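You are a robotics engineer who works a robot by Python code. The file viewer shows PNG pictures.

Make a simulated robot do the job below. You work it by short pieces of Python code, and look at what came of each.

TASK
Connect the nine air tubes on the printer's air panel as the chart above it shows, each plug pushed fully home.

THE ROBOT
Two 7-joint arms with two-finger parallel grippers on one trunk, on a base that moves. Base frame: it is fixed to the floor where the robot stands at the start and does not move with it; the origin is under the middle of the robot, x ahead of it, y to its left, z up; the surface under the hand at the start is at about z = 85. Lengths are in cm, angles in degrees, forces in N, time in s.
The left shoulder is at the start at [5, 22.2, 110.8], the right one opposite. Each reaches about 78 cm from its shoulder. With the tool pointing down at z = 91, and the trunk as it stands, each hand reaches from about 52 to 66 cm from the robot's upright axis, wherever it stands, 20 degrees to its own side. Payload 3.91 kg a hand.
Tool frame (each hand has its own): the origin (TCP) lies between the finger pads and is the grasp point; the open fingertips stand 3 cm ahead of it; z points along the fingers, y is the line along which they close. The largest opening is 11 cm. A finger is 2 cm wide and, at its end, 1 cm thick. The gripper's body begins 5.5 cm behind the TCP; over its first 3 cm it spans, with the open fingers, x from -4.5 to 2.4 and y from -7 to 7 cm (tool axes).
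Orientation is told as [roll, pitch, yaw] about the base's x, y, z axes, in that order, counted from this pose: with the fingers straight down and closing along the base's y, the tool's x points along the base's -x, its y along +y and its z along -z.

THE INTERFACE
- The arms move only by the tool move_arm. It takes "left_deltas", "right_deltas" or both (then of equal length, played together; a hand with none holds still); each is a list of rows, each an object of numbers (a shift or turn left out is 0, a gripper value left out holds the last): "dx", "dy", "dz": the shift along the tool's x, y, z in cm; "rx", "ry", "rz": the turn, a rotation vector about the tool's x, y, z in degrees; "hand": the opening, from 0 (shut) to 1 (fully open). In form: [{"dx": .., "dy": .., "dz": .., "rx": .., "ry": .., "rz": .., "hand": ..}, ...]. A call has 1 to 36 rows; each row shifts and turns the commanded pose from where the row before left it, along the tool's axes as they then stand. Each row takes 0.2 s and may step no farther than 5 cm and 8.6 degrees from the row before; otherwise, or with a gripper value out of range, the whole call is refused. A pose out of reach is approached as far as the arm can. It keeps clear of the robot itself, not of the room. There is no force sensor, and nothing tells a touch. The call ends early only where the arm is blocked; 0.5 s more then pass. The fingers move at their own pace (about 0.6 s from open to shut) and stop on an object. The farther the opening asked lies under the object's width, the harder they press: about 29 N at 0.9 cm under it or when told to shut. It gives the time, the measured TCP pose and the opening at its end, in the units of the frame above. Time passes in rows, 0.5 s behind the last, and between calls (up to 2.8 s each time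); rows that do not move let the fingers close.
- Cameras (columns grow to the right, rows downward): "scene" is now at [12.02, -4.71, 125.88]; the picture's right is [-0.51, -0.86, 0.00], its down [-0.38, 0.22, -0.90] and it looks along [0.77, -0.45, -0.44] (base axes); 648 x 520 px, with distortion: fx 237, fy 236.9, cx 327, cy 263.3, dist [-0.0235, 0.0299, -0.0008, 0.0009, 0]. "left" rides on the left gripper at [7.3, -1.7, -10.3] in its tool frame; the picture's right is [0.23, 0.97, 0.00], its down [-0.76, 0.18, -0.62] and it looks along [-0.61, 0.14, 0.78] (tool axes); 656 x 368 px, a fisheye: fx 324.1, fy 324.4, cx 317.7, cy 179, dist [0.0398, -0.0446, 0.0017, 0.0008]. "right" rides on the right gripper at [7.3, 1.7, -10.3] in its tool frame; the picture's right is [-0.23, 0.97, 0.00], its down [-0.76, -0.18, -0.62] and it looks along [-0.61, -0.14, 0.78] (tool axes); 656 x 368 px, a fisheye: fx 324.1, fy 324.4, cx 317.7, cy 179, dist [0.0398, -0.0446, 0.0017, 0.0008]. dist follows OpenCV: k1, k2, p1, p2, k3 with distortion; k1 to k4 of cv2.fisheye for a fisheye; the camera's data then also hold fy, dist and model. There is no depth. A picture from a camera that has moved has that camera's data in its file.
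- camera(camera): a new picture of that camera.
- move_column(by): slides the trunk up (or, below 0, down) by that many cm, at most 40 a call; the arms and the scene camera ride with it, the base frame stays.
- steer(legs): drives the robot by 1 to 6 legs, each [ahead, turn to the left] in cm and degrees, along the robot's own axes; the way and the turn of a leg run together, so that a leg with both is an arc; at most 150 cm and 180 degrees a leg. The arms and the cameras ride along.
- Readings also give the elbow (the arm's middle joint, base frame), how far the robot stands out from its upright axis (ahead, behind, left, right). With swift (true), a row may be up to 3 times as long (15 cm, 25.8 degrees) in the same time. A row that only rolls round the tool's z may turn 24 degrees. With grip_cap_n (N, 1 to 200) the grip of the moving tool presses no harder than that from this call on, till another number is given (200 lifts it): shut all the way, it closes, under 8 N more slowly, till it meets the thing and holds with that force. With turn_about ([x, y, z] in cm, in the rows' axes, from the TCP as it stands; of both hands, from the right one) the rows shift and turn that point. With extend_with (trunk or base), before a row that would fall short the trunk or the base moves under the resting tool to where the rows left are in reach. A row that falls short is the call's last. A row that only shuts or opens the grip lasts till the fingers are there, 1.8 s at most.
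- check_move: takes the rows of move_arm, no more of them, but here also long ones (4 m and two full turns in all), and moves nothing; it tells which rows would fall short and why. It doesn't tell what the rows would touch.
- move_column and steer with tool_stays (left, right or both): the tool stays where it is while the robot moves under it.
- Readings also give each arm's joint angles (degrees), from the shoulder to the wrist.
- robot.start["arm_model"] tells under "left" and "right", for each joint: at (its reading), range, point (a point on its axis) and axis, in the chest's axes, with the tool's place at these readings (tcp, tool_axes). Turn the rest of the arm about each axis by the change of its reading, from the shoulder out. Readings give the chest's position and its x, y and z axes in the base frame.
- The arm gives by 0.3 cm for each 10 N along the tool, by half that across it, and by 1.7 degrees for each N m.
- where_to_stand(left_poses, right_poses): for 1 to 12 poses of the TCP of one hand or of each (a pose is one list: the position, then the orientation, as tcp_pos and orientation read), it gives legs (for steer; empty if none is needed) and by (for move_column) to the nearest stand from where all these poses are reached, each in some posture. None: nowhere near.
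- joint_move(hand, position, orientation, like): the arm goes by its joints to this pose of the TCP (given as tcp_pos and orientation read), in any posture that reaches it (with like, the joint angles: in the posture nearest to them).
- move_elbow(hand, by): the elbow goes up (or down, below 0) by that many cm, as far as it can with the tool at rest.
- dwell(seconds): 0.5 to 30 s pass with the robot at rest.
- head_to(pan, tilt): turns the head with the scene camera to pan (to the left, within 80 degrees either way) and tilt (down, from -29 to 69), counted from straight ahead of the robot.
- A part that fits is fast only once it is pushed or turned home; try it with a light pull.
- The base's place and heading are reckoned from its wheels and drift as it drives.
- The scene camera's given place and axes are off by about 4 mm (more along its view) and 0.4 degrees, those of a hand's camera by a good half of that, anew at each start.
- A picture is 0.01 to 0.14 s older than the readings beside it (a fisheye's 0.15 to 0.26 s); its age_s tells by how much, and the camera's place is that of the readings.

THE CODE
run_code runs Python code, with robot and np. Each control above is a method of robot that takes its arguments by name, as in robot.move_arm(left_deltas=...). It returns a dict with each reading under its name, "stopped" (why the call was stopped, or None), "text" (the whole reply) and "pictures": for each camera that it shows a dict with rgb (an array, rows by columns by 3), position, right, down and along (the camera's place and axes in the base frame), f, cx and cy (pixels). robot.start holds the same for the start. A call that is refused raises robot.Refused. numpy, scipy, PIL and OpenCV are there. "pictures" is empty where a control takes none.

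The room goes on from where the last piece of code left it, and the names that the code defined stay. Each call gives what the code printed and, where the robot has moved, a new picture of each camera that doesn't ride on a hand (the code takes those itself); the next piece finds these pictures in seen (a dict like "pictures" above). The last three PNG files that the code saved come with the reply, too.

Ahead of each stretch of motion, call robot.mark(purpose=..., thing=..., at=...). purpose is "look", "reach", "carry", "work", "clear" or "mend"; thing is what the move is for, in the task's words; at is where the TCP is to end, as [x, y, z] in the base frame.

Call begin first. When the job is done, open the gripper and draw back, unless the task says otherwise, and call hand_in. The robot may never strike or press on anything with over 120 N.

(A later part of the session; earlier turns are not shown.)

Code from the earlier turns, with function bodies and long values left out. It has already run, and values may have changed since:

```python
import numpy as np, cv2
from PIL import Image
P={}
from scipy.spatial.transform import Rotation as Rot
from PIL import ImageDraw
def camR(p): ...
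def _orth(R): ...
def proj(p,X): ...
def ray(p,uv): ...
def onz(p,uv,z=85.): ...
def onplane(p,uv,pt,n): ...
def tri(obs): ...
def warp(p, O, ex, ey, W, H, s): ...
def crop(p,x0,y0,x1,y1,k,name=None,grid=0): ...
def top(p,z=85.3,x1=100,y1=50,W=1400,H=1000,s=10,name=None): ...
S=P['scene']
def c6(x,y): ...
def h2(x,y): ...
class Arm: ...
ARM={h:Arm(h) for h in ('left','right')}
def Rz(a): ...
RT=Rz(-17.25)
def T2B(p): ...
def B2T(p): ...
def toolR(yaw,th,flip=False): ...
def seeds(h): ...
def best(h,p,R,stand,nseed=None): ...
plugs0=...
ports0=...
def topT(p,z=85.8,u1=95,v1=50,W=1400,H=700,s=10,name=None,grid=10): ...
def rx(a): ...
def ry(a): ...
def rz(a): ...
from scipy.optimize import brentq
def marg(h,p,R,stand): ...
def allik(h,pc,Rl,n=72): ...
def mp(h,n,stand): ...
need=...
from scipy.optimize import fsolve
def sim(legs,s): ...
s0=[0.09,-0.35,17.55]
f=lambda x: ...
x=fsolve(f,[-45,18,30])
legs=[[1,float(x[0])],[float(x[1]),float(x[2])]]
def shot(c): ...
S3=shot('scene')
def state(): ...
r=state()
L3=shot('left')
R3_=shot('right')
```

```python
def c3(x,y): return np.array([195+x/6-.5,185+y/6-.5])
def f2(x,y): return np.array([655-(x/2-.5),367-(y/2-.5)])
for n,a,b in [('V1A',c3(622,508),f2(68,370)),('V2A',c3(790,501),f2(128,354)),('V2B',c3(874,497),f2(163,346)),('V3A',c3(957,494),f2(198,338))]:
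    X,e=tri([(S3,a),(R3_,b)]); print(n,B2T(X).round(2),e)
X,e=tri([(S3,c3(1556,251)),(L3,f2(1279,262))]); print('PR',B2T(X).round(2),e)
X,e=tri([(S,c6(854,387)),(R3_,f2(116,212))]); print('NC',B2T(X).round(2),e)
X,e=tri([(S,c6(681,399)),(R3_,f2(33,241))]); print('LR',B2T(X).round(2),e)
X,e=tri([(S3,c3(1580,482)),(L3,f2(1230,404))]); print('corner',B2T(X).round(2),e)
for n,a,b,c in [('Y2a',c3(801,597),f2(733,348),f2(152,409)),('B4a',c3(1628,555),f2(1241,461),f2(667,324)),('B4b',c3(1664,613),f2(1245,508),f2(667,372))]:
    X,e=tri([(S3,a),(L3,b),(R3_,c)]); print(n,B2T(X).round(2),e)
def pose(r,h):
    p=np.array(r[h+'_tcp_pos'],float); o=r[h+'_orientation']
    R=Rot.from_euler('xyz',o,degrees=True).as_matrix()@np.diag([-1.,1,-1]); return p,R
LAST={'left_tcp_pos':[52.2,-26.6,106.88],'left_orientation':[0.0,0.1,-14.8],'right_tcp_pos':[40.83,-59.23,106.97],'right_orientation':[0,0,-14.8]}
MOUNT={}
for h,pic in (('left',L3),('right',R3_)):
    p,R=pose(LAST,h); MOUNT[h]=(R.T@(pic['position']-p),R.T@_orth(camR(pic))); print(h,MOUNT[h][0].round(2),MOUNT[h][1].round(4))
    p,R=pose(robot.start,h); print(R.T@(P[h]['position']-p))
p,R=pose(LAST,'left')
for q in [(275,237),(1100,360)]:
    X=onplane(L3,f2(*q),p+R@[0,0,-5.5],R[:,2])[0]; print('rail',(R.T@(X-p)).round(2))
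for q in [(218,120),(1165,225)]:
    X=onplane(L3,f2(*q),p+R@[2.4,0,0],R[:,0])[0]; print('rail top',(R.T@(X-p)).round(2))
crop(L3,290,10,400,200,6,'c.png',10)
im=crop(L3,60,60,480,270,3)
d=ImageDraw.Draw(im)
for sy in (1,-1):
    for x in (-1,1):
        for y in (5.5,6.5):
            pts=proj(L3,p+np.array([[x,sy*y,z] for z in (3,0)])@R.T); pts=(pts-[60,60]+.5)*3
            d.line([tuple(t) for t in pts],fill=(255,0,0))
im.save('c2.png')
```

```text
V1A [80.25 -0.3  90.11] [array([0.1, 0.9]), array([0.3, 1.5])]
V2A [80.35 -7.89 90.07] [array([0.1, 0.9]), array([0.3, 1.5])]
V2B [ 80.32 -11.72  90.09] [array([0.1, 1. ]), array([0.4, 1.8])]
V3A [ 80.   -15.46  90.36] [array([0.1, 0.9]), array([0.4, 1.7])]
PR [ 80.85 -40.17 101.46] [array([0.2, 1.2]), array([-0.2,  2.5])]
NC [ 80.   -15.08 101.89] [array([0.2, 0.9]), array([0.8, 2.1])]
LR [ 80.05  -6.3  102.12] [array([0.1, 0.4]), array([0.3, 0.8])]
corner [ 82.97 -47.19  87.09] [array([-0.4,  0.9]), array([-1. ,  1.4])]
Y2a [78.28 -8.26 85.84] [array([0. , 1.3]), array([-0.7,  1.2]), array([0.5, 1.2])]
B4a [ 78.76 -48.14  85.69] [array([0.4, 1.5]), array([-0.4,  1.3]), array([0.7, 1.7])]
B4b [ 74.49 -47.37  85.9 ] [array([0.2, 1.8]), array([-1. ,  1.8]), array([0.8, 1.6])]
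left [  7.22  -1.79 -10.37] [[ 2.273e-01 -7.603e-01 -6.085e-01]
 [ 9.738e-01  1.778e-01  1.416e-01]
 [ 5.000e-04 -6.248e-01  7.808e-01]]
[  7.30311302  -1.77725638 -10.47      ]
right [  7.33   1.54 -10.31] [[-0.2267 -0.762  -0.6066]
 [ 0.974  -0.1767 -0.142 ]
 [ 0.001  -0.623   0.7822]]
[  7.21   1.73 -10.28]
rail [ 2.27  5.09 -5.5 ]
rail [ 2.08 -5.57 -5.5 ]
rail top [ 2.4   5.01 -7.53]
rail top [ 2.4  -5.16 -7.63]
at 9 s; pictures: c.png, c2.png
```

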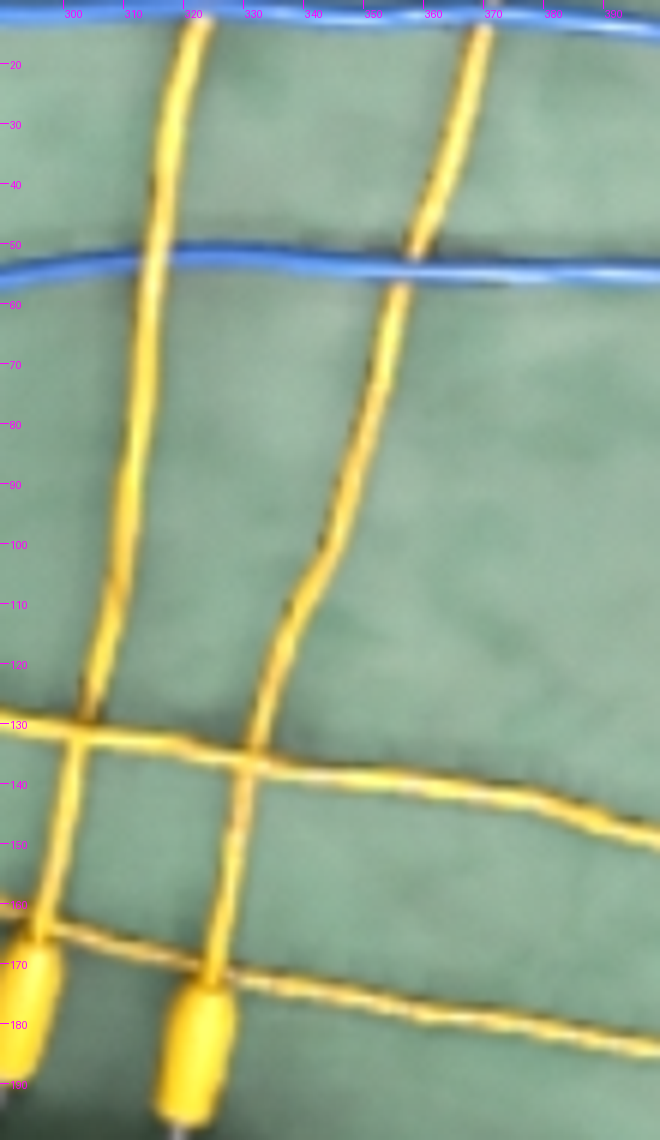

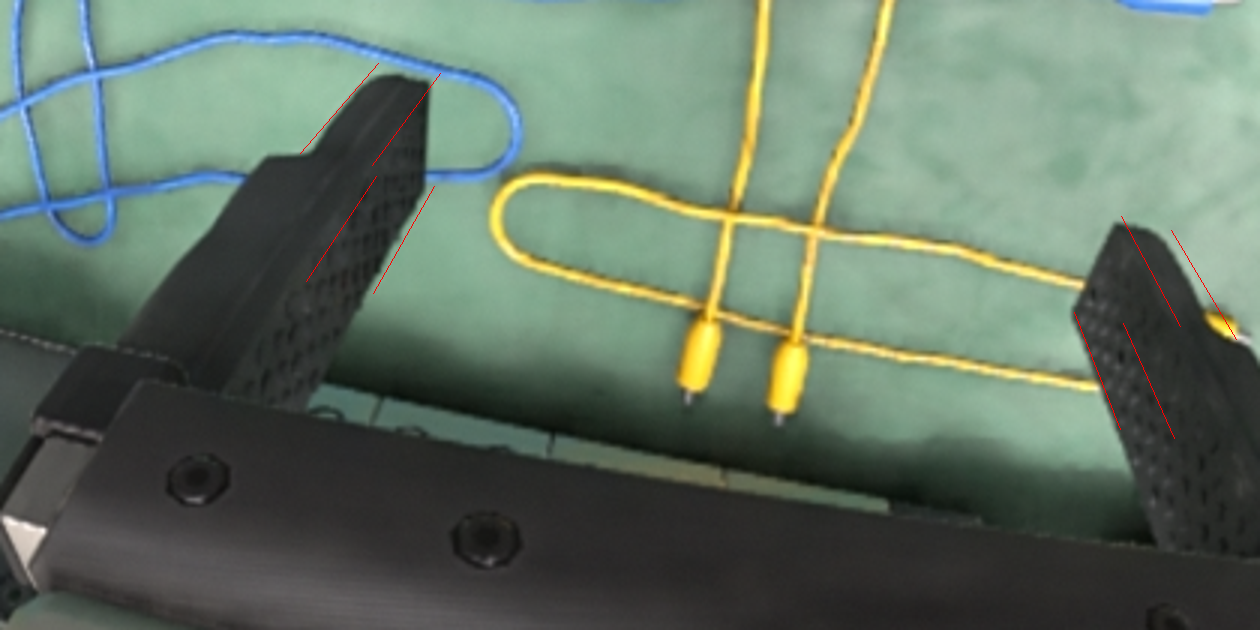

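```python
TH=27.
ZT=85.05; RP=0.75
def grasp_off(th=TH,h=0.68,ahead=2.2):
    t=np.radians(th); a=np.array([-np.cos(t),0,np.sin(t)]); up=np.array([-np.sin(t),0,-np.cos(t)])
    return np.array([1,0,3.])+ahead*a+h*up
def tcp_for(front,yaw,th=TH,off=None):
    R=toolR(yaw,th); off=grasp_off(th) if off is None else off
    return np.asarray(front,float)-R@off,R      # table frame
def pose6(pT,RT_):
    p=T2B(pT); R=RT@RT_
    return list(map(float,np.r_[p,Rot.from_matrix(R@np.diag([-1.,1,-1])).as_euler('xyz',degrees=True)]))
topT(S3,name='t.png',u1=82,v1=30,W=1500,H=675,s=15,grid=5)
PORT={'V1A':-0.3,'V1B':-4.1,'V2A':-7.9,'V2B':-11.7,'V3A':-15.5,'V3B':-19.3,'V4A':-23.1,'V4B':-26.9}
PORT={k:np.array([80.1,v,90.2]) for k,v in PORT.items()}
for n,q in [('P',c3(526,512)),('OUT',c3(205,523)),('GR',c3(314,293)),('LC',c3(532,286)),('PC',c3(1364,258)),('PR',c3(1556,251)),('V1A',c3(622,508)),('V4A',c3(1119,488))]:
    print(n,B2T(onplane(S3,q,T2B([80.1,0,0]),RT[:,0])[0]).round(2))
PORT.update(P=np.array([80.1,4.1,90.2]),OUT=np.array([80.1,18.5,90.2]))
for k,v in dict(GC=19.3,GR=10.9,LC=2.2,LR=-6.2,NC=-14.9,NR=-23.3,PC=-32,PR=-40.4).items(): PORT[k]=np.array([80.1,v,101.8])
PL={'Y1a':(43.6,5.7,214),'Y1b':(41.6,8.9,214),'Y2a':(77.3,-8.3,0),'Y2b':(77.3,-4.5,0),'Y3a':(72.2,20.8,-76),'Y3b':(76,21.9,-76),'Y4a':(68.7,13.6,90),'Y4b':(72.3,13.2,100),'B1a':(55.6,4.9,107),'B1b':(51.8,3.9,107),'R':(57.5,-61.4,-15),'B3a':(47,-35.2,172),'B2a':(72.8,-56.6,-47)}
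def wts(h,ps):
    r=robot.where_to_stand(**{h+'_poses':ps}); return r['text']
for h,names in (('right',['Y1a','Y1b','Y4a','Y4b','B1a','B3a','P','V1A','LC']),('left',['Y1b','Y3a','Y3b','B1b','V1B','LR','V2B','V3B'])):
    for n in names:
        if n in PL: u,v,y=PL[n]; ps=pose6(*tcp_for([u,v,85.8],y))
        else: ps=pose6(*tcp_for(PORT[n],0))
        print(h,n,wts(h,[ps]).replace('\n',' | ')[:150])
```

```text
P [80.1   3.96 90.53]
OUT [80.1  18.11 90.61]
GR [ 80.1   10.96 102.11]
LC [ 80.1    2.39 102.11]
PC [ 80.1  -31.4  102.19]
PR [ 80.1  -39.49 102.24]
V1A [80.1  -0.32 90.54]
V4A [ 80.1  -22.88  90.57]
right Y1a legs: [[0.0, -90.0], [-7.5, 0.0], [0.0, 90.0]] | by: 0.0
right Y1b legs: [[0.0, -90.0], [-7.5, 0.0], [0.0, 90.0]] | by: 0.0
right Y4a legs: [[0.0, -90.0], [-7.5, 0.0], [0.0, 105.0]] | by: 0.0
right Y4b legs: [[0.0, 63.4], [16.77, 0.0], [0.0, -63.4]] | by: 0.0
right B1a legs: [[0.0, -45.0], [-10.61, 0.0], [0.0, 45.0]] | by: 0.0
right B3a legs: [] | by: 0.0
right P legs: [[0.0, -90.0], [-7.5, 0.0], [0.0, 105.0]] | by: 0.0
right V1A legs: [[0.0, 15.0]] | by: 0.0
right LC legs: [[0.0, -90.0], [-7.5, 0.0], [0.0, 105.0]] | by: 0.0
left Y1b legs: [] | by: 0.0
left Y3a legs: [[0.0, -15.0]] | by: 0.0
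left Y3b legs: [[0.0, 63.4], [16.77, 0.0], [0.0, -63.4]] | by: 0.0
left B1b legs: [] | by: 0.0
left V1B legs: [[0.0, -15.0]] | by: 0.0
left LR legs: [[0.0, -15.0]] | by: 0.0
left V2B legs: [[0.0, -90.0], [7.5, 0.0], [0.0, 75.0]] | by: 0.0
left V3B legs: [[0.0, -90.0], [15.0, 0.0], [0.0, 75.0]] | by: 0.0
at 9 s; pictures: scene, t.png
```

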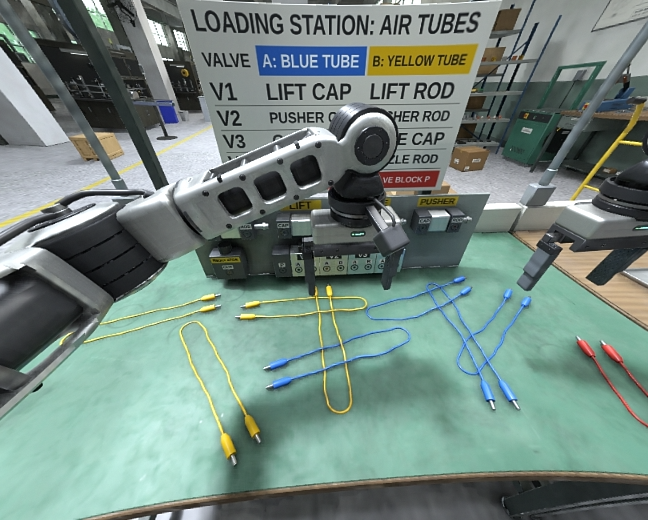

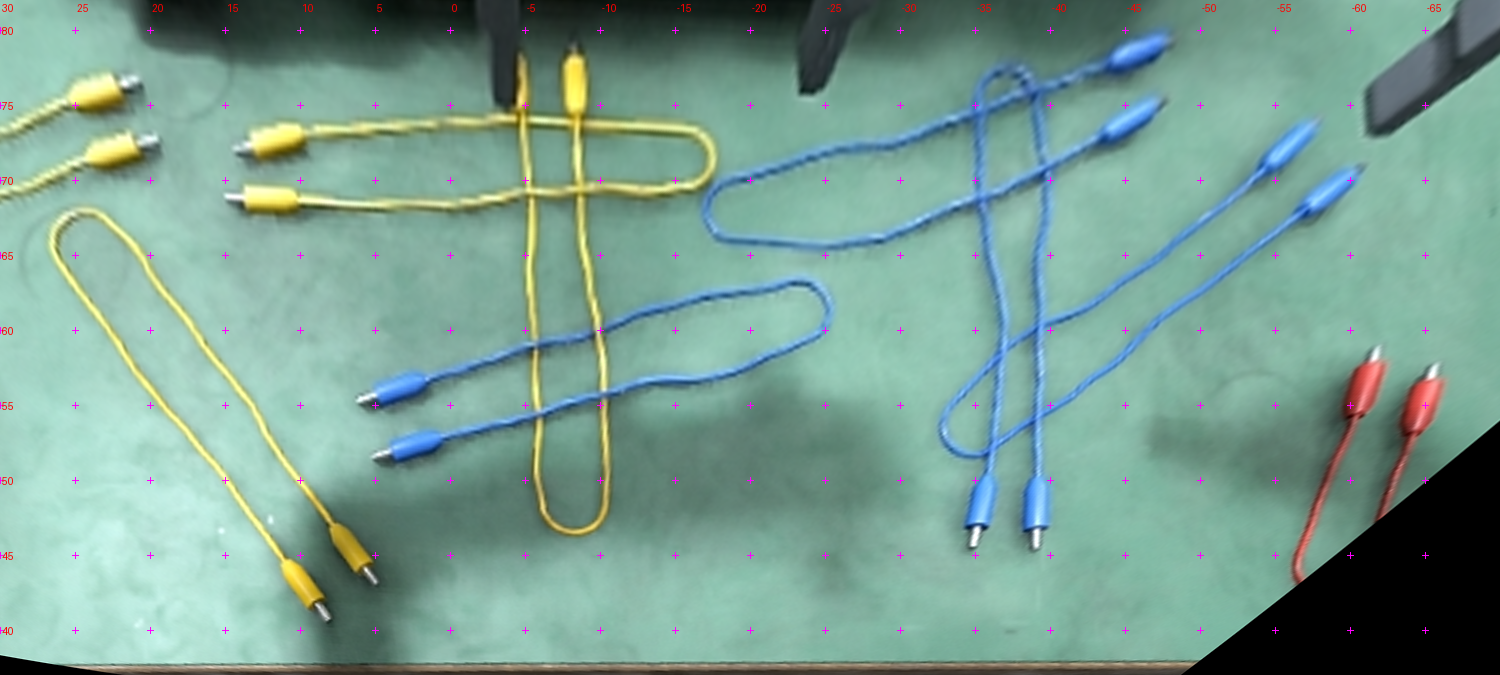

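```python
D0=np.diag([-1.,1,-1])
def xR(x): return rz(np.radians(x[3]))@rx(np.radians(x[5]))@ry(np.radians(-x[4]))@D0
def x_from(pB,RB,yaw_near=0,hand=1):
    R=RT.T@RB; y,r,t=Rot.from_matrix(R@D0).as_euler('ZXY',degrees=True)
    y=yaw_near+(y-yaw_near+180)%360-180
    return np.r_[B2T(pB),y,-t,r,hand]
CMD={h:x_from(*pose(LAST,h)) for h in ARM}
def X(p,yaw=0,th=TH,roll=0,hand=0): return np.r_[np.asarray(p,float),yaw,th,roll,hand]
def plan(x0,wps,v=4.2,w=8.0,smooth=1):
    # wps: x or (x,speed)
    xs=[np.array(x0,float)]; T=[0.]
    for wp in wps:
        x,vv=(wp if isinstance(wp,tuple) else (wp,v)); x=np.array(x,float); a=xs[-1]
        ang=sum(np.degrees(Rot.from_matrix(xR(a+(x-a)*k/8).T@xR(a+(x-a)*(k+1)/8)).magnitude()) for k in range(8))
        t=max(np.linalg.norm(x[:3]-a[:3])/vv,ang/w,1e-3); xs.append(x); T.append(T[-1]+t)
    n=int(np.ceil(T[-1]-1e-6)); tt=np.linspace(0,T[-1],n+1); xs=np.array(xs)
    Y=np.stack([np.interp(tt,T,xs[:,i]) for i in range(7)],1)
    for k in range(smooth):
        Z=np.vstack([Y[:1],Y,Y[-1:]]); Y=(Z[1:]+Z[:-1])/2
    return Y
def rows(Y):
    out=[]
    for a,b in zip(Y[:-1],Y[1:]):
        Ra=xR(a); d=Ra.T@(b[:3]-a[:3]); r=Rot.from_matrix(Ra.T@xR(b)).as_rotvec(degrees=True)
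        out.append(dict(dx=float(d[0]),dy=float(d[1]),dz=float(d[2]),rx=float(r[0]),ry=float(r[1]),rz=float(r[2]),hand=float(np.clip(b[6],0,1))))
    return out
def check(h,wps,x0=None):
    Y=plan(CMD[h],wps,smooth=0); k=int(np.ceil((len(Y)-1)/34)); 
    idx=sorted(set(list(range(0,len(Y),k))+[len(Y)-1]))
    r=robot.check_move(**{h+'_deltas':rows(Y[idx])}); return '%d rows: '%(len(idx)-1)+r['text']
def at_front(front,yaw=0,th=TH,hand=0,off=None):
    p,R=tcp_for(front,yaw,th,off); return X(p,yaw,th,0,hand)
def up(x,dz=0,back=0,hand=None):
    x=x.copy(); x[2]+=dz; x[0]-=back*np.cos(np.radians(x[3])); x[1]-=back*np.sin(np.radians(x[3]))
    if hand is not None: x[6]=hand
    return x
print(CMD)
for n in ['V1B','LR','V2B','GC','OUT']:
    print('left',n,check('left',[at_front(PORT[n])]))
for n in ['Y3a','Y3b','Y4a','B1b']:
    u,v,y=PL[n]; g=at_front([u,v,85.8],y); print('left',n,check('left',[up(g,8),g]))
for y in (214,214-360):
    g=at_front([41.6,8.9,85.8],y); print('left Y1',y,check('left',[up(g,8),g]))
for y in (172,172-360):
    g=at_front([47,-35.2,85.8],y); print('right B3',y,check('right',[up(g,8),g]))
for n in ['V4B','PR','V2B']:
    print('right',n,check('right',[at_front(PORT[n])]))
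```

```text
{'left': array([ 5.77400470e+01, -9.92406031e+00,  1.06880000e+02,  2.45000000e+00,
       -1.00000000e-01,  0.00000000e+00,  1.00000000e+00]), 'right': array([ 56.55762182, -44.4580388 , 106.97      ,   2.45      ,
        -0.        ,   0.        ,   1.        ])}
left V1B 6 rows: every row is in reach
left LR 5 rows: every row is in reach
left V2B 6 rows: every row is in reach
left GC 9 rows: every row is in reach
left OUT 9 rows: every row is in reach
left Y3a 13 rows: every row is in reach
left Y3b 13 rows: every row is in reach
left Y4a 14 rows: every row is in reach
left B1b 16 rows: left hand would fall short: row 16 (row 16: joint 3, 7 at its end (1 is at the shoulder); short by 3.1 cm and 0.0 degrees; another posture of the arm reaches the last pose; with extend_with the robot looks for a place from which the rows are in reach)
left Y1 214 29 rows: left hand would fall short: row 17, 18, 19, 20, 21, 22, 23, 24, 25, 26, 27, 28, 29 (row 17: joint 3, 5, 7 at its end (1 is at the shoulder); short by 1.0 cm and 8.0 degrees; another posture of the arm reaches the last pose; with extend_with the robot looks for a place from which the rows are in reach)
left Y1 -146 21 rows: every row is in reach
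right B3 172 24 rows: every row is in reach
right B3 -188 26 rows: right hand would fall short: row 19, 20, 21, 22, 23, 24, 25, 26 (row 19: joint 2, 7 at its end (1 is at the shoulder); short by 0.7 cm and 8.0 degrees; another posture of the arm reaches the last pose; with extend_with the robot looks for a place from which the rows are in reach)
right V4B 8 rows: right hand would fall short: row 8 (row 8: joint 1, 2 at its end (1 is at the shoulder); short by 1.1 cm and 1.0 degrees; another posture of the arm reaches the last pose; with extend_with the robot looks for a place from which the rows are in reach)
right PR 6 rows: every row is in reach
right V2B 10 rows: right hand would fall short: row 8, 9, 10 (row 8: joint 1, 2 at its end (1 is at the shoulder); short by 2.8 cm and 2.0 degrees; another posture of the arm reaches the last pose; with extend_with the robot looks for a place from which the rows are in reach)
at 9 s; pictures: scene
```

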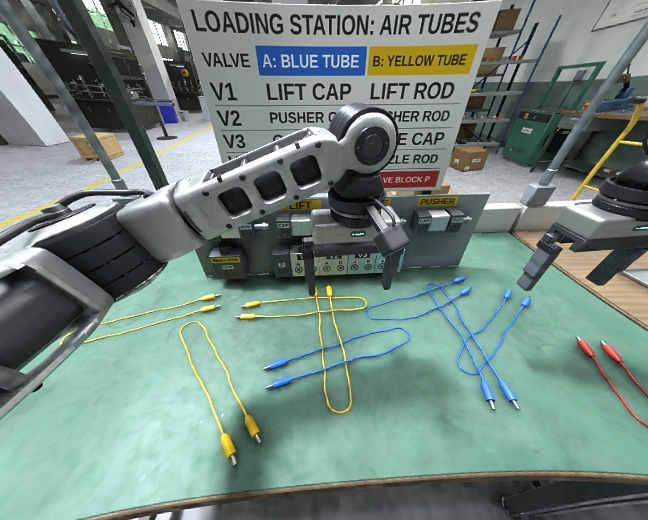

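```python
HIST=[]; PICS=[]
def run(left=None,right=None,quiet=False,**kw):
    Ys={h:Y for h,Y in (('left',left),('right',right)) if Y is not None}
    n=max(len(Y) for Y in Ys.values())
    for h in Ys:
        Y=Ys[h]; Ys[h]=np.vstack([Y]+[Y[-1:]]*(n-len(Y)))
    i=0
    while i<n-1:
        j=min(i+36,n-1)
        r=robot.move_arm(**{h+'_deltas':rows(Y[i:j+1]) for h,Y in Ys.items()},**kw)
        for h,Y in Ys.items(): CMD[h]=Y[j].copy()
        i=j
        if r['stopped']: print('STOPPED',r['stopped']); break
    note(r,list(Ys),quiet); return r
def note(r,hs,quiet=False):
    global LAST
    LAST=r
    for h in hs:
        x=x_from(*pose(r,h),yaw_near=CMD[h][3]); e=x[:6]-CMD[h][:6]; HIST.append((h,CMD[h].copy(),x,r))
        if not quiet: print(h,'t=%.1f'%r['time'],'cmd',CMD[h].round(2),'err',e.round(2),'gap',r[h+'_finger_gap'],'q',r[h+'_joint angles'],'chest z',r['chest position'][2])
def hp(h,tag=''):
    p=dict(shot(h)); p['cmd']=CMD[h].copy(); p['hand']=h; p['tag']=tag; p['read']=x_from(*pose(LAST,h),yaw_near=CMD[h][3]); p['gap']=LAST[h+'_finger_gap']; PICS.append(p); return p
def show(p,name='h.png',k=2):
    Image.fromarray(p['rgb'][::-1,::-1]).resize((656*k,368*k),Image.BICUBIC).save(name)
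def along(x,d,hand=None):
    x=x.copy(); x[:3]+=xR(x)[:,2]*d
    if hand is not None: x[6]=hand
    return x
np.set_printoptions(suppress=True,linewidth=200)
g=at_front([77.4,-8.3,85.8],0,hand=0.27); pre=along(g,-5)
print(g,check('left',[pre,g]))
robot.mark(purpose='reach',thing='first plug of a yellow tube (V2 B)',at=list(T2B(g[:3])))
r=run(left=plan(CMD['left'],[pre],smooth=2))
p=hp('left','Y2a pre'); show(p)
print(p['position'],B2T(p['position']))
```

```text
[74.72903502 -8.3        88.24701007  0.         27.          0.          0.27      ] 7 rows: every row is in reach
left t=10.6 cmd [72.46 -8.3  92.7   0.   27.    0.    0.27] err [ 0.16 -0.09  0.03 -0.2   0.1  -0.09] gap 3.02 q [79.8, 0.7, -92.4, 70.0, 55.3, -74.6, 72.2] chest z 118.36
[ 55.84 -27.85  98.67] [ 61.58699656 -10.03842391  98.67      ]
at 11 s; pictures: scene, h.png
```

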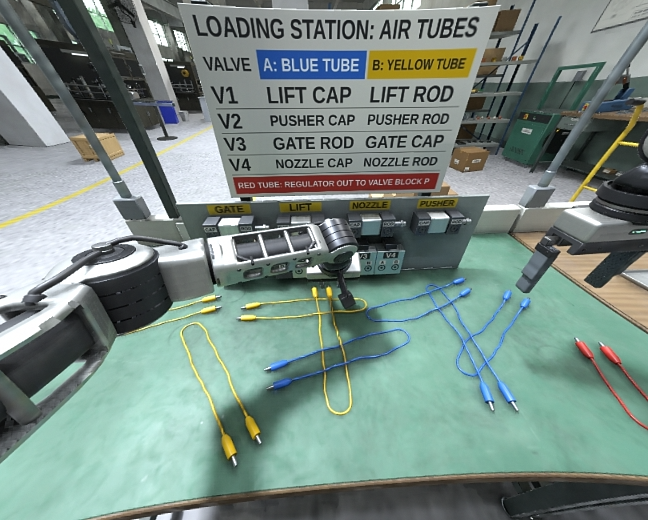

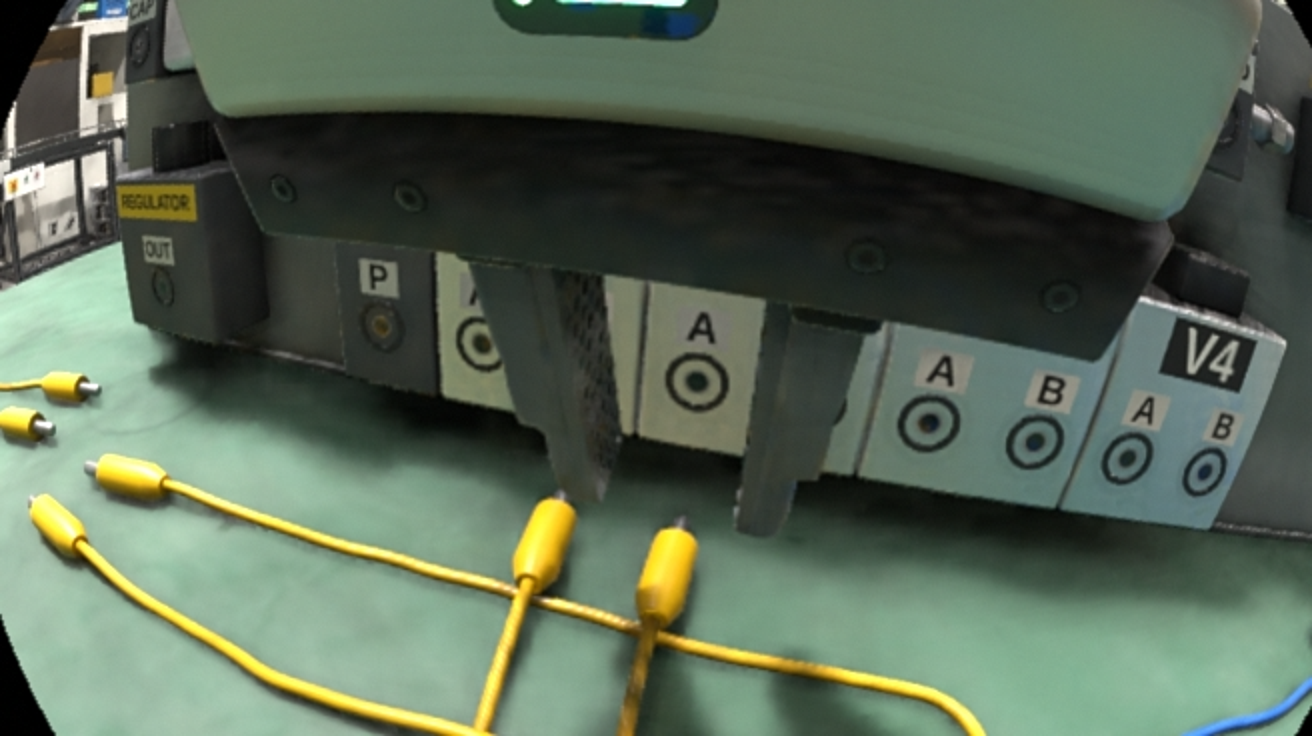

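```python
def face(p,v1,z1,W,H,s,u=80.1):
    return warp(p,T2B([u,v1,z1]),T2B([0,-1,0]),[0,0,-1],W,H,s)
im=face(p,22,95,52*30,9*30,30); im2=face(p,-5,93.2,6*100,6*100,100)
Image.fromarray(im).save('f.png'); Image.fromarray(im2).save('f2.png')
def cropc(p,XT,half=45,k=8,name=None,marks=(),lines=()):
    c=proj(p,T2B(XT))[0]; x0,y0=int(c[0]-half),int(c[1]-half)
    M=np.array([[-k,0,(x0+2*half)*k],[0,-k,(y0+2*half)*k]],float)
    im=Image.fromarray(cv2.warpAffine(p['rgb'],M,(2*half*k,2*half*k),flags=cv2.INTER_CUBIC)); d=ImageDraw.Draw(im)
    f=lambda X:(proj(p,T2B(X))@M[:,:2].T+M[:,2])
    for m in marks:
        q=f(m)[0]; d.line([(q[0]-5,q[1]),(q[0]+5,q[1])],fill=(255,0,0)); d.line([(q[0],q[1]-5),(q[0],q[1]+5)],fill=(255,0,0))
    for l in lines: d.line([tuple(t) for t in f(l)],fill=(255,0,255))
    if name: im.save(name)
    return im
def adir(yaw,pitch=0):
    y,t=np.radians(yaw),np.radians(pitch); return np.array([np.cos(y)*np.cos(t),np.sin(y)*np.cos(t),np.sin(t)])
PROF=[(0,0.75),(-2.6,0.75),(-3.5,0.4)]; STEM=(1.4,0.3)
def circ(c,a,r,n=32):
    b=np.cross([0,0,1.],a); b/=np.linalg.norm(b); e=np.cross(a,b); t=np.linspace(0,2*np.pi,n+1)[:,None]
    return c+r*(np.cos(t)*b+np.sin(t)*e)
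def pluglines(F,a): return [circ(F+a*s,a,r) for s,r in PROF+[STEM]]
F=np.array([77.4,-8.3,85.8]); cropc(p,F-[1,0,0],name='c.png',lines=pluglines(F,adir(0)))
```

```text
at 11 s; pictures: f.png, f2.png, c.png
```

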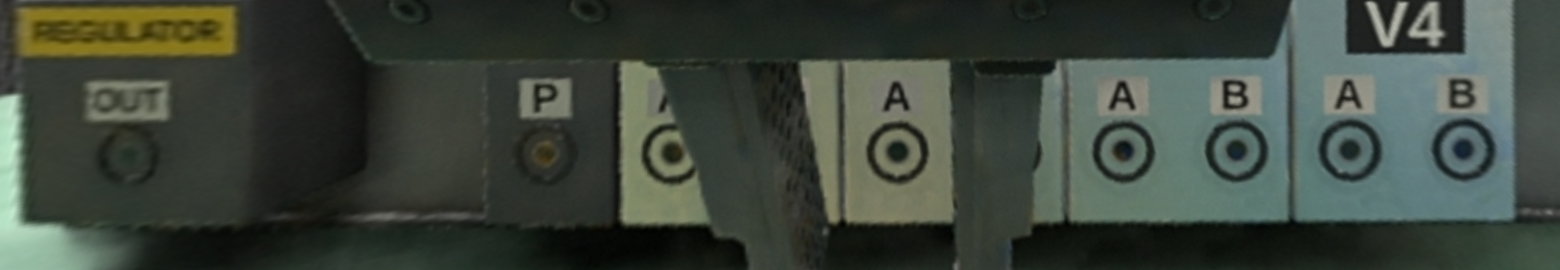

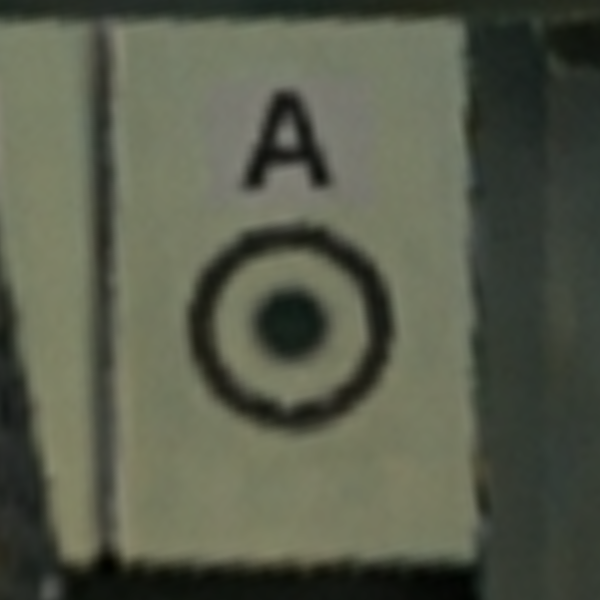

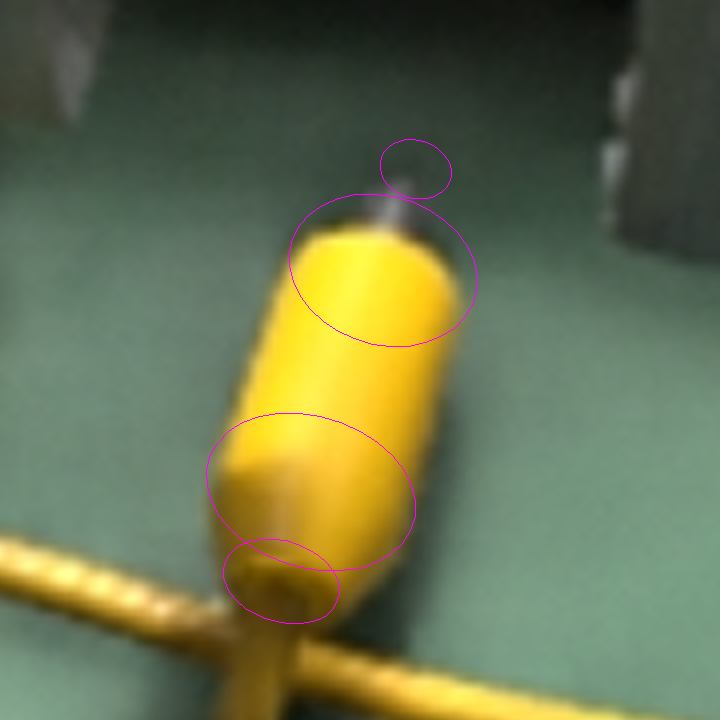

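```python
from scipy.optimize import minimize, least_squares
from scipy.ndimage import gaussian_filter, map_coordinates
from scipy.spatial import ConvexHull
def samp(img,uv): return map_coordinates(img,[uv[:,1],uv[:,0]],order=1,mode='nearest')
def chan(p,col):
    a=p['rgb'].astype(float)
    return {'y':a[...,0]-a[...,2],'b':a[...,2]-a[...,0],'r':a[...,0]-a[...,1],'g':a@[.3,.59,.11]}[col]
def occl(p,XT,pad=0.08):
    # True where the own fingers / gripper body hide table-frame points
    if 'hand' not in p: return np.zeros(len(XT),bool)
    mp_,mR=MNT[p['hand']]
    c=(T2B(XT)-p['position'])@_orth(camR(p)); Xt=c@mR.T+mp_; o=mp_
    g=p['gap']/2; d=Xt-o; hid=np.zeros(len(XT),bool)
    boxes=[((-2.3,-5.5,-9),(2.3,5.5,-5.5))]
    for s in (1,-1):
        for (x,y1,z0,z1) in ((0.95,1.0,0.3,2.95),(1.0,1.6,-2.5,0.4),(1.1,2.1,-5.5,-2.5)):
            ys=sorted([s*g,s*(g+y1)]); boxes.append(((-x,ys[0],z0),(x,ys[1],z1)))
    for lo,hi in boxes:
        t0=(np.array(lo)-pad-o)/d; t1=(np.array(hi)+pad-o)/d
        a=np.minimum(t0,t1).max(1); b=np.maximum(t0,t1).min(1); hid|=(a<b)&(a<0.985)&(b>0)
    return hid
MNT={'left':(np.array([7.3,-1.7,-10.3]),MOUNT['left'][1]),'right':(np.array([7.3,1.7,-10.3]),MOUNT['right'][1])}
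_ang=np.linspace(0,2*np.pi,48,endpoint=False); _c=np.stack([0*_ang,np.cos(_ang),np.sin(_ang)],1)
def fitring(p,C,search=0.6,mask=None):
    g=gaussian_filter(np.log(chan(p,'g')+12),0.6); C=np.array(C,float)
    def vis(c):
        ok=~(occl(p,c+_c*1.2)|occl(p,c+_c*0.6))
        uv=proj(p,T2B(c+_c*1.2)); ok&=(uv[:,0]>1)&(uv[:,0]<p['rgb'].shape[1]-2)&(uv[:,1]>1)&(uv[:,1]<p['rgb'].shape[0]-2)
        a=p['rgb'].astype(float)
        for rr in (0.6,0.9,1.25):
            uv=proj(p,T2B(c+_c*rr)); R_,G_,B_=[samp(a[...,i],uv) for i in range(3)]
            ok&=~((R_-B_>70)|(B_-R_>80)|(R_-G_>45))
        return ok
    ok=vis(C)
    def sc(d,ret=False):
        c=C+[0,d[0],d[1]]; S_=samp(g,proj(p,T2B(np.vstack([c+_c*rr for rr in (0.6,0.9,1.2)])))).reshape(3,-1)
        e=np.minimum(S_[0]-S_[1],2)*.5+np.minimum(S_[2]-S_[1],2)*.5-0.3*np.abs(S_[0]-S_[2])
        return -e[ok].mean()
    if ok.sum()<12: return None
    gr=np.arange(-search,search+1e-6,0.12); best=min(((sc((a,b)),a,b) for a in gr for b in gr))
    ok=vis(C+[0,best[1],best[2]])
    if ok.sum()<12: return None
    r=minimize(sc,best[1:],method='Nelder-Mead',options=dict(xatol=2e-3,fatol=1e-5,initial_simplex=np.array(best[1:])+np.array([[0,0],[.05,0],[0,.05]])))
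    c=C+[0,*r.x]; return c,-r.fun,ok.mean(),proj(p,T2B(c))[0]
def contour(p,F,a,prof,n=90):
    P3=np.vstack([circ(F+a*s,a,r,40)[:-1] for s,r in prof]); uv=proj(p,T2B(P3))
    hv=ConvexHull(uv).vertices; q=uv[np.r_[hv,hv[0]]]; Q=P3[np.r_[hv,hv[0]]]
    L_=np.r_[0,np.cumsum(np.linalg.norm(np.diff(q,axis=0),axis=1))]; t=(np.arange(n)+.5)/n*L_[-1]
    pts=np.stack([np.interp(t,L_,q[:,i]) for i in (0,1)],1); X3=np.stack([np.interp(t,L_,Q[:,i]) for i in range(3)],1)
    k=np.searchsorted(L_,t)-1; d=q[k+1]-q[k]; d/=np.linalg.norm(d,axis=1)[:,None]
    return pts,np.stack([d[:,1],-d[:,0]],1),X3
def edgescore(p,img,F,a,prof,dd=1.0,useocc=True):
    pts,nr,X3=contour(p,F,a,prof); e=samp(img,pts-dd*nr)-samp(img,pts+dd*nr)
    e=np.sign(e)*np.sqrt(np.abs(e)+4)-2*np.sign(e)
    if useocc: e=e[~occl(p,X3,0.0)]
    return e.mean() if len(e)>10 else 0
def fitplug(p,col,F,yaw,search=1.0,ys=20,prof=None):
    prof=prof or PROF; F=np.array(F,float); ch=chan(p,col)
    img=gaussian_filter(ch,2.0)
    f=lambda q,img,dd:-edgescore(p,img,F+[q[0],q[1],0],adir(yaw+q[2]*20),prof,dd,False)
    gr=np.arange(-search,search+1e-6,0.4)
    b=min((f((x,y,w),img,2.5),x,y,w) for x in gr for y in gr for w in np.arange(-ys,ys+1,10)/20); q=np.array(b[1:])
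    for s,dd,st in ((1.5,1.5,.2),(0.7,1.0,.05)):
        img=gaussian_filter(ch,s); r=minimize(f,q,args=(img,dd),method='Nelder-Mead',options=dict(xatol=3e-3,fatol=1e-4,initial_simplex=q+np.vstack([np.zeros(3),np.eye(3)*st]))); q=r.x
    return F+[q[0],q[1],0],yaw+q[2]*20,-r.fun
for n in ['OUT','P','V1A','V2A','V3A','V3B','V4A','V4B']:
    o=fitring(p,PORT[n]); print(n,None if o is None else (o[0].round(3),round(o[1],2),round(o[2],2)))
# plug dimensions from several views
def fitdims(pic,col,F,yaw):
    F,yaw,s=fitplug(pic,col,F,yaw); img=gaussian_filter(chan(pic,col),0.7)
    f=lambda q:-edgescore(pic,img,F+[q[0],q[1],0],adir(yaw+q[2]*20),[(0,q[3]),(-q[4],q[3]),(-q[5],q[6])],1.0,False)
    q=np.array([0,0,0,.75,2.6,3.5,.4])
    for k in range(2): r=minimize(f,q,method='Nelder-Mead',options=dict(xatol=3e-3,fatol=1e-4,initial_simplex=q+np.vstack([np.zeros(7),np.eye(7)*.07]))); q=r.x
    print((F+[q[0],q[1],0]).round(2),round(yaw+q[2]*20,1),q[3:].round(3),round(-r.fun,2))
fitdims(p,'y',[77.3,-8.3,85.75],0); fitdims(p,'y',[77.3,-4.5,85.75],0); fitdims(p,'y',[72.3,13.2,85.75],100)
fitdims(L3,'y',[77.3,-8.3,85.75],0); fitdims(L3,'y',[77.3,-4.5,85.75],0)
fitdims(L3,'b',[55.6,4.9,85.75],107); fitdims(L3,'b',[51.8,3.9,85.75],107)
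fitdims(P['left'],'y',[43.9,5.7,85.75],214);fitdims(P['right'],'b',[47,-35,85.75],172);fitdims(P['right'],'b',[47,-39,85.75],180)
```

```text
OUT (array([80.1  , 17.691, 89.825]), np.float64(0.18), np.float64(1.0))
P (array([80.1  ,  3.814, 89.852]), np.float64(0.21), np.float64(1.0))
V1A None
V2A (array([80.1  , -7.904, 89.933]), np.float64(1.01), np.float64(1.0))
V3A (array([ 80.1  , -15.43 ,  89.956]), np.float64(0.93), np.float64(0.92))
V3B (array([ 80.1  , -19.203,  89.975]), np.float64(0.87), np.float64(1.0))
V4A (array([ 80.1  , -22.976,  89.998]), np.float64(0.82), np.float64(1.0))
V4B (array([ 80.1  , -26.766,  90.021]), np.float64(0.8), np.float64(1.0))
[77.12 -8.26 85.75] 0.9 [0.671 2.494 3.087 0.033] 7.2
[77.24 -4.27 85.75] 7.1 [0.671 2.589 3.472 0.188] 7.09
[72.03 13.02 85.75] 105.6 [0.528 2.618 3.413 0.253] 5.91
[76.89 -8.27 85.75] 1.1 [0.668 2.581 3.493 0.178] 7.66
[77.02 -4.28 85.75] 7.4 [0.681 2.598 3.649 0.167] 7.73
[55.32  4.89 85.75] 107.3 [0.628 2.7   3.261 0.35 ] 6.55
[51.59  3.93 85.75] 105.4 [0.64  2.683 3.397 0.255] 6.65
[44.13  5.93 85.75] 216.2 [0.703 2.282 3.632 0.134] 7.13
[ 46.69 -35.16  85.75] 167.5 [0.667 2.324 3.091 0.362] 6.32
[ 46.43 -39.04  85.75] 177.9 [0.668 2.511 3.555 0.188] 5.61
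at 11 s; pictures: none, as the robot has not moved
```

```python
PROF=[(0,0.7),(-2.6,0.7),(-3.5,0.36)]; ZP=85.7
def cmdpic(p):
    q=dict(p); x=p['cmd']; R=RT@xR(x); mp_,mR=MNT[p['hand']]
    q['position']=T2B(x[:3])+R@mp_; Rc=R@mR; q['right'],q['down'],q['along']=Rc.T
    return q
def camdiff(p):
    q=cmdpic(p); return B2T(p['position']-q['position']).round(2),B2T(Rot.from_matrix(_orth(camR(p))@camR(q).T).as_rotvec(degrees=True)).round(2)
print(camdiff(p))
pc_=cmdpic(p)
F,yaw,s=fitplug(pc_,'y',[77.1,-8.3,ZP],0); print(F,yaw,s)
g=at_front(F,yaw,hand=0.27)
Y=plan(CMD['left'],[(along(g,-1),3),(g,1.5)],smooth=1)
cl=g.copy(); cl[6]=0
r=run(left=np.vstack([Y,g,cl]))
p=hp('left','Y2a grasp'); show(p); print(camdiff(p))
```

```text
(array([ 0.31, -0.04,  0.1 ]), array([-0.06,  0.04, -0.24]))
[76.80968748 -8.13402759 85.7       ] 1.9052968051401624 6.029668634487511
left t=12.0 cmd [74.14 -8.22 88.15  1.91 27.    0.    0.  ] err [ 0.12 -0.12  0.04 -0.21  0.1   0.09] gap 1.28 q [75.0, -3.0, -93.7, 59.7, 52.5, -69.3, 70.4] chest z 118.36
(array([ 0.18, -0.1 ,  0.11]), array([ 0.06,  0.07, -0.25]))
at 12 s; pictures: scene, h.png
```

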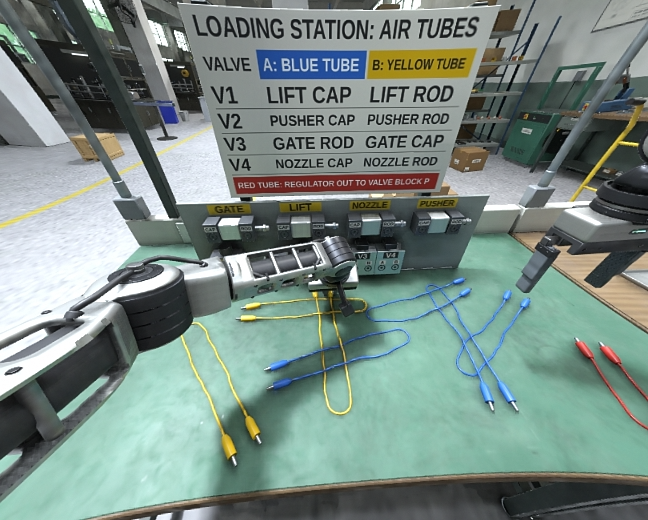

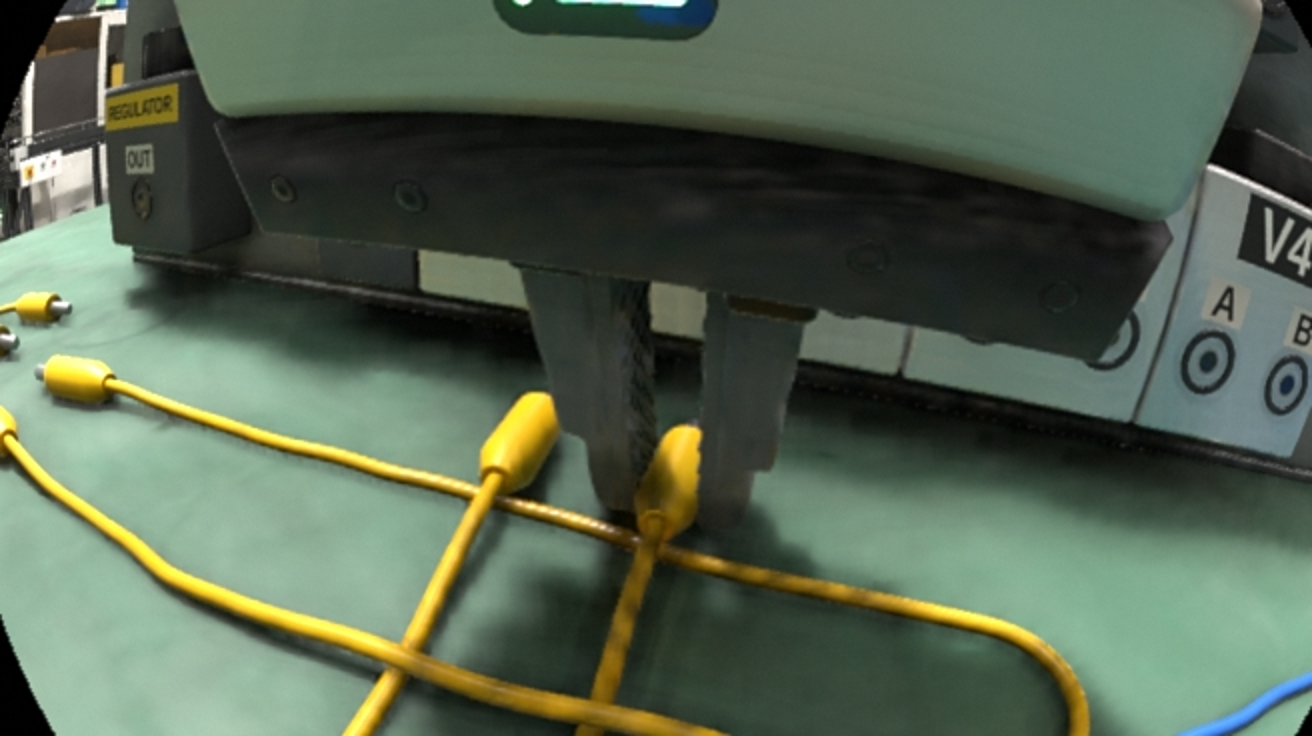

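```python
def bright(p,gam=0.6):
    q=dict(p); q['rgb']=(255*(p['rgb']/255.)**gam).astype(np.uint8); return q
pc_=cmdpic(p)
def inhand(x,off=None):
    off=grasp_off(x[4]) if off is None else off
    return x[:3]+xR(x)@off
def fingerlines(p):
    x=p['cmd']; R=xR(x); g=p['gap']/2; out=[]
    for s in (1,-1):
        out.append(x[:3]+np.array([[1,s*g,0],[1,s*g,3],[-1,s*g,3],[-1,s*g,0]])@R.T)
    return out
F0=inhand(p['cmd']); print(F0)
cropc(bright(pc_),F0-[1,0,0],name='c.png',half=50,k=9,lines=pluglines(F0,adir(p['cmd'][3]))+fingerlines(p))
cropc(bright(pc_),F0-[1,0,0],name='c2.png',half=50,k=9)
for n in ['OUT','V4A','V4B']:
    o=fitring(pc_,PORT[n]); o0=fitring(cmdpic(PICS[0]),PORT[n]); print(n,o[0].round(3),o0[0].round(3))
```

```text
[76.80968748 -8.13402759 85.7       ]
OUT [80.1   18.631 89.498] [80.1   18.464 89.538]
V4A [ 80.1   -22.897  89.804] [ 80.1   -23.023  89.779]
V4B [ 80.1   -26.702  89.833] [ 80.1   -26.844  89.809]
at 12 s; pictures: c.png, c2.png
```

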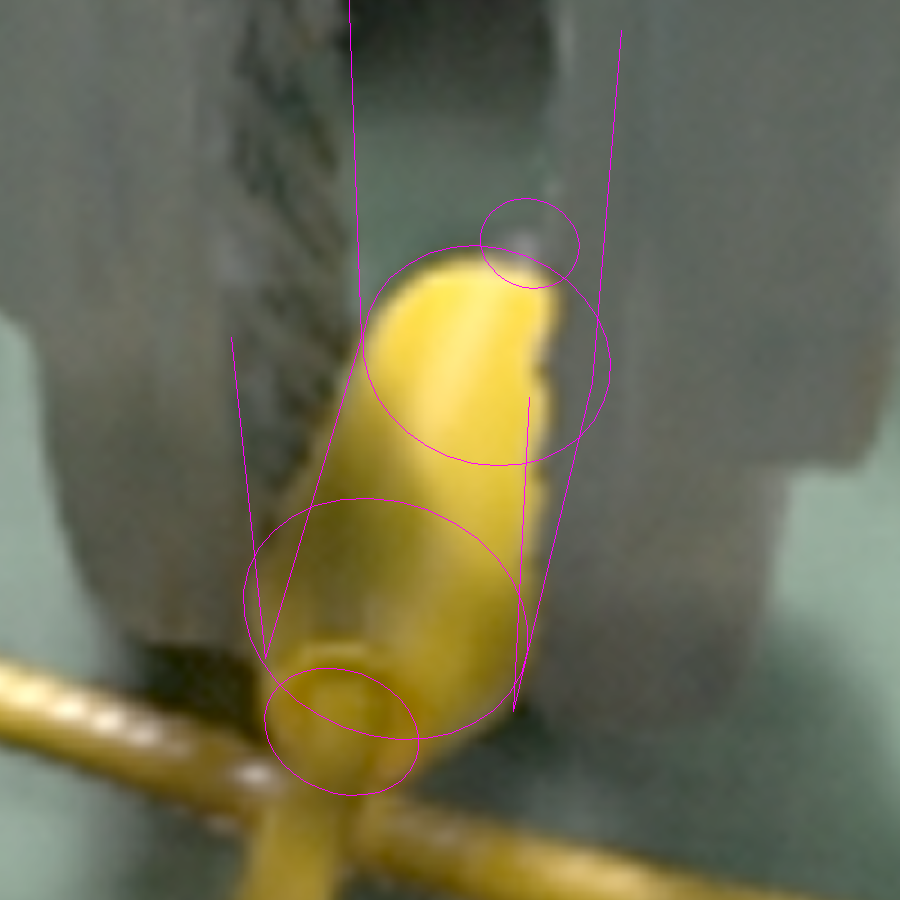

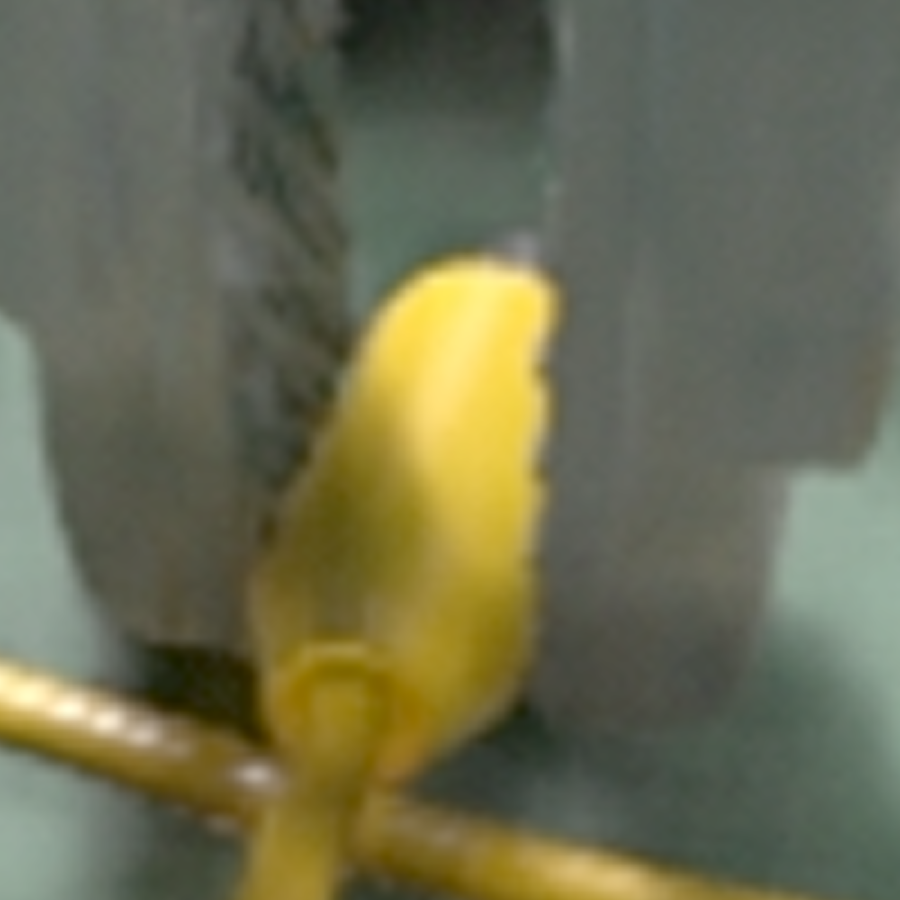

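```python
PROF=[(0,0.7),(-2.45,0.7),(-3.25,0.36)]
pi=at_front([79.95-1.4-1.0,-11.72,89.78],0)
print(check('left',[up(CMD['left'],2,0.3),pi,up(pi,0,-3)]))
robot.mark(purpose='carry',thing='yellow plug to V2 B',at=list(T2B(up(pi,0,-2.4)[:3])))
r=run(left=plan(CMD['left'],[(up(CMD['left'],2,0.3),2),(pi,2.5)],smooth=2))
p=hp('left','V2B pre'); show(p); print(camdiff(p))
pc_=cmdpic(p); F0=inhand(p['cmd'])
cropc(bright(pc_),F0,name='c.png',half=50,k=9,lines=pluglines(F0,adir(p['cmd'][3]))+fingerlines(p))
cropc(bright(pc_),F0,name='c2.png',half=50,k=9)
for n in ['P','V1A','V1B','V2A','V2B','V3A','V3B','V4A','V4B']:
    o=fitring(pc_,PORT[n]-[0.15,0,0.4]); print(n,None if o is None else (o[0].round(3),round(o[1],2),round(o[2],2)))
```

```text
3 rows: every row is in reach
left t=13.6 cmd [ 74.88 -11.72  92.23   0.    27.     0.     0.  ] err [ 0.15 -0.23 -0.12  0.2   0.    0.09] gap 1.28 q [78.2, -9.7, -90.3, 52.6, 55.2, -72.0, 65.7] chest z 118.36
(array([ 0.08, -0.04, -0.01]), array([0.06, 0.13, 0.22]))
P (array([79.95 ,  3.945, 89.801]), np.float64(0.22), np.float64(1.0))
V1A (array([79.95 , -0.238, 89.862]), np.float64(0.98), np.float64(1.0))
V1B (array([79.95 , -3.983, 89.872]), np.float64(1.0), np.float64(1.0))
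V2A None
V2B None
V3A (array([ 79.95 , -15.296,  89.892]), np.float64(0.93), np.float64(0.56))
V3B (array([ 79.95 , -19.089,  89.905]), np.float64(0.92), np.float64(1.0))
V4A (array([ 79.95 , -22.887,  89.917]), np.float64(0.9), np.float64(1.0))
V4B (array([ 79.95 , -26.703,  89.93 ]), np.float64(0.82), np.float64(1.0))
at 14 s; pictures: scene, h.png, c.png, c2.png
```

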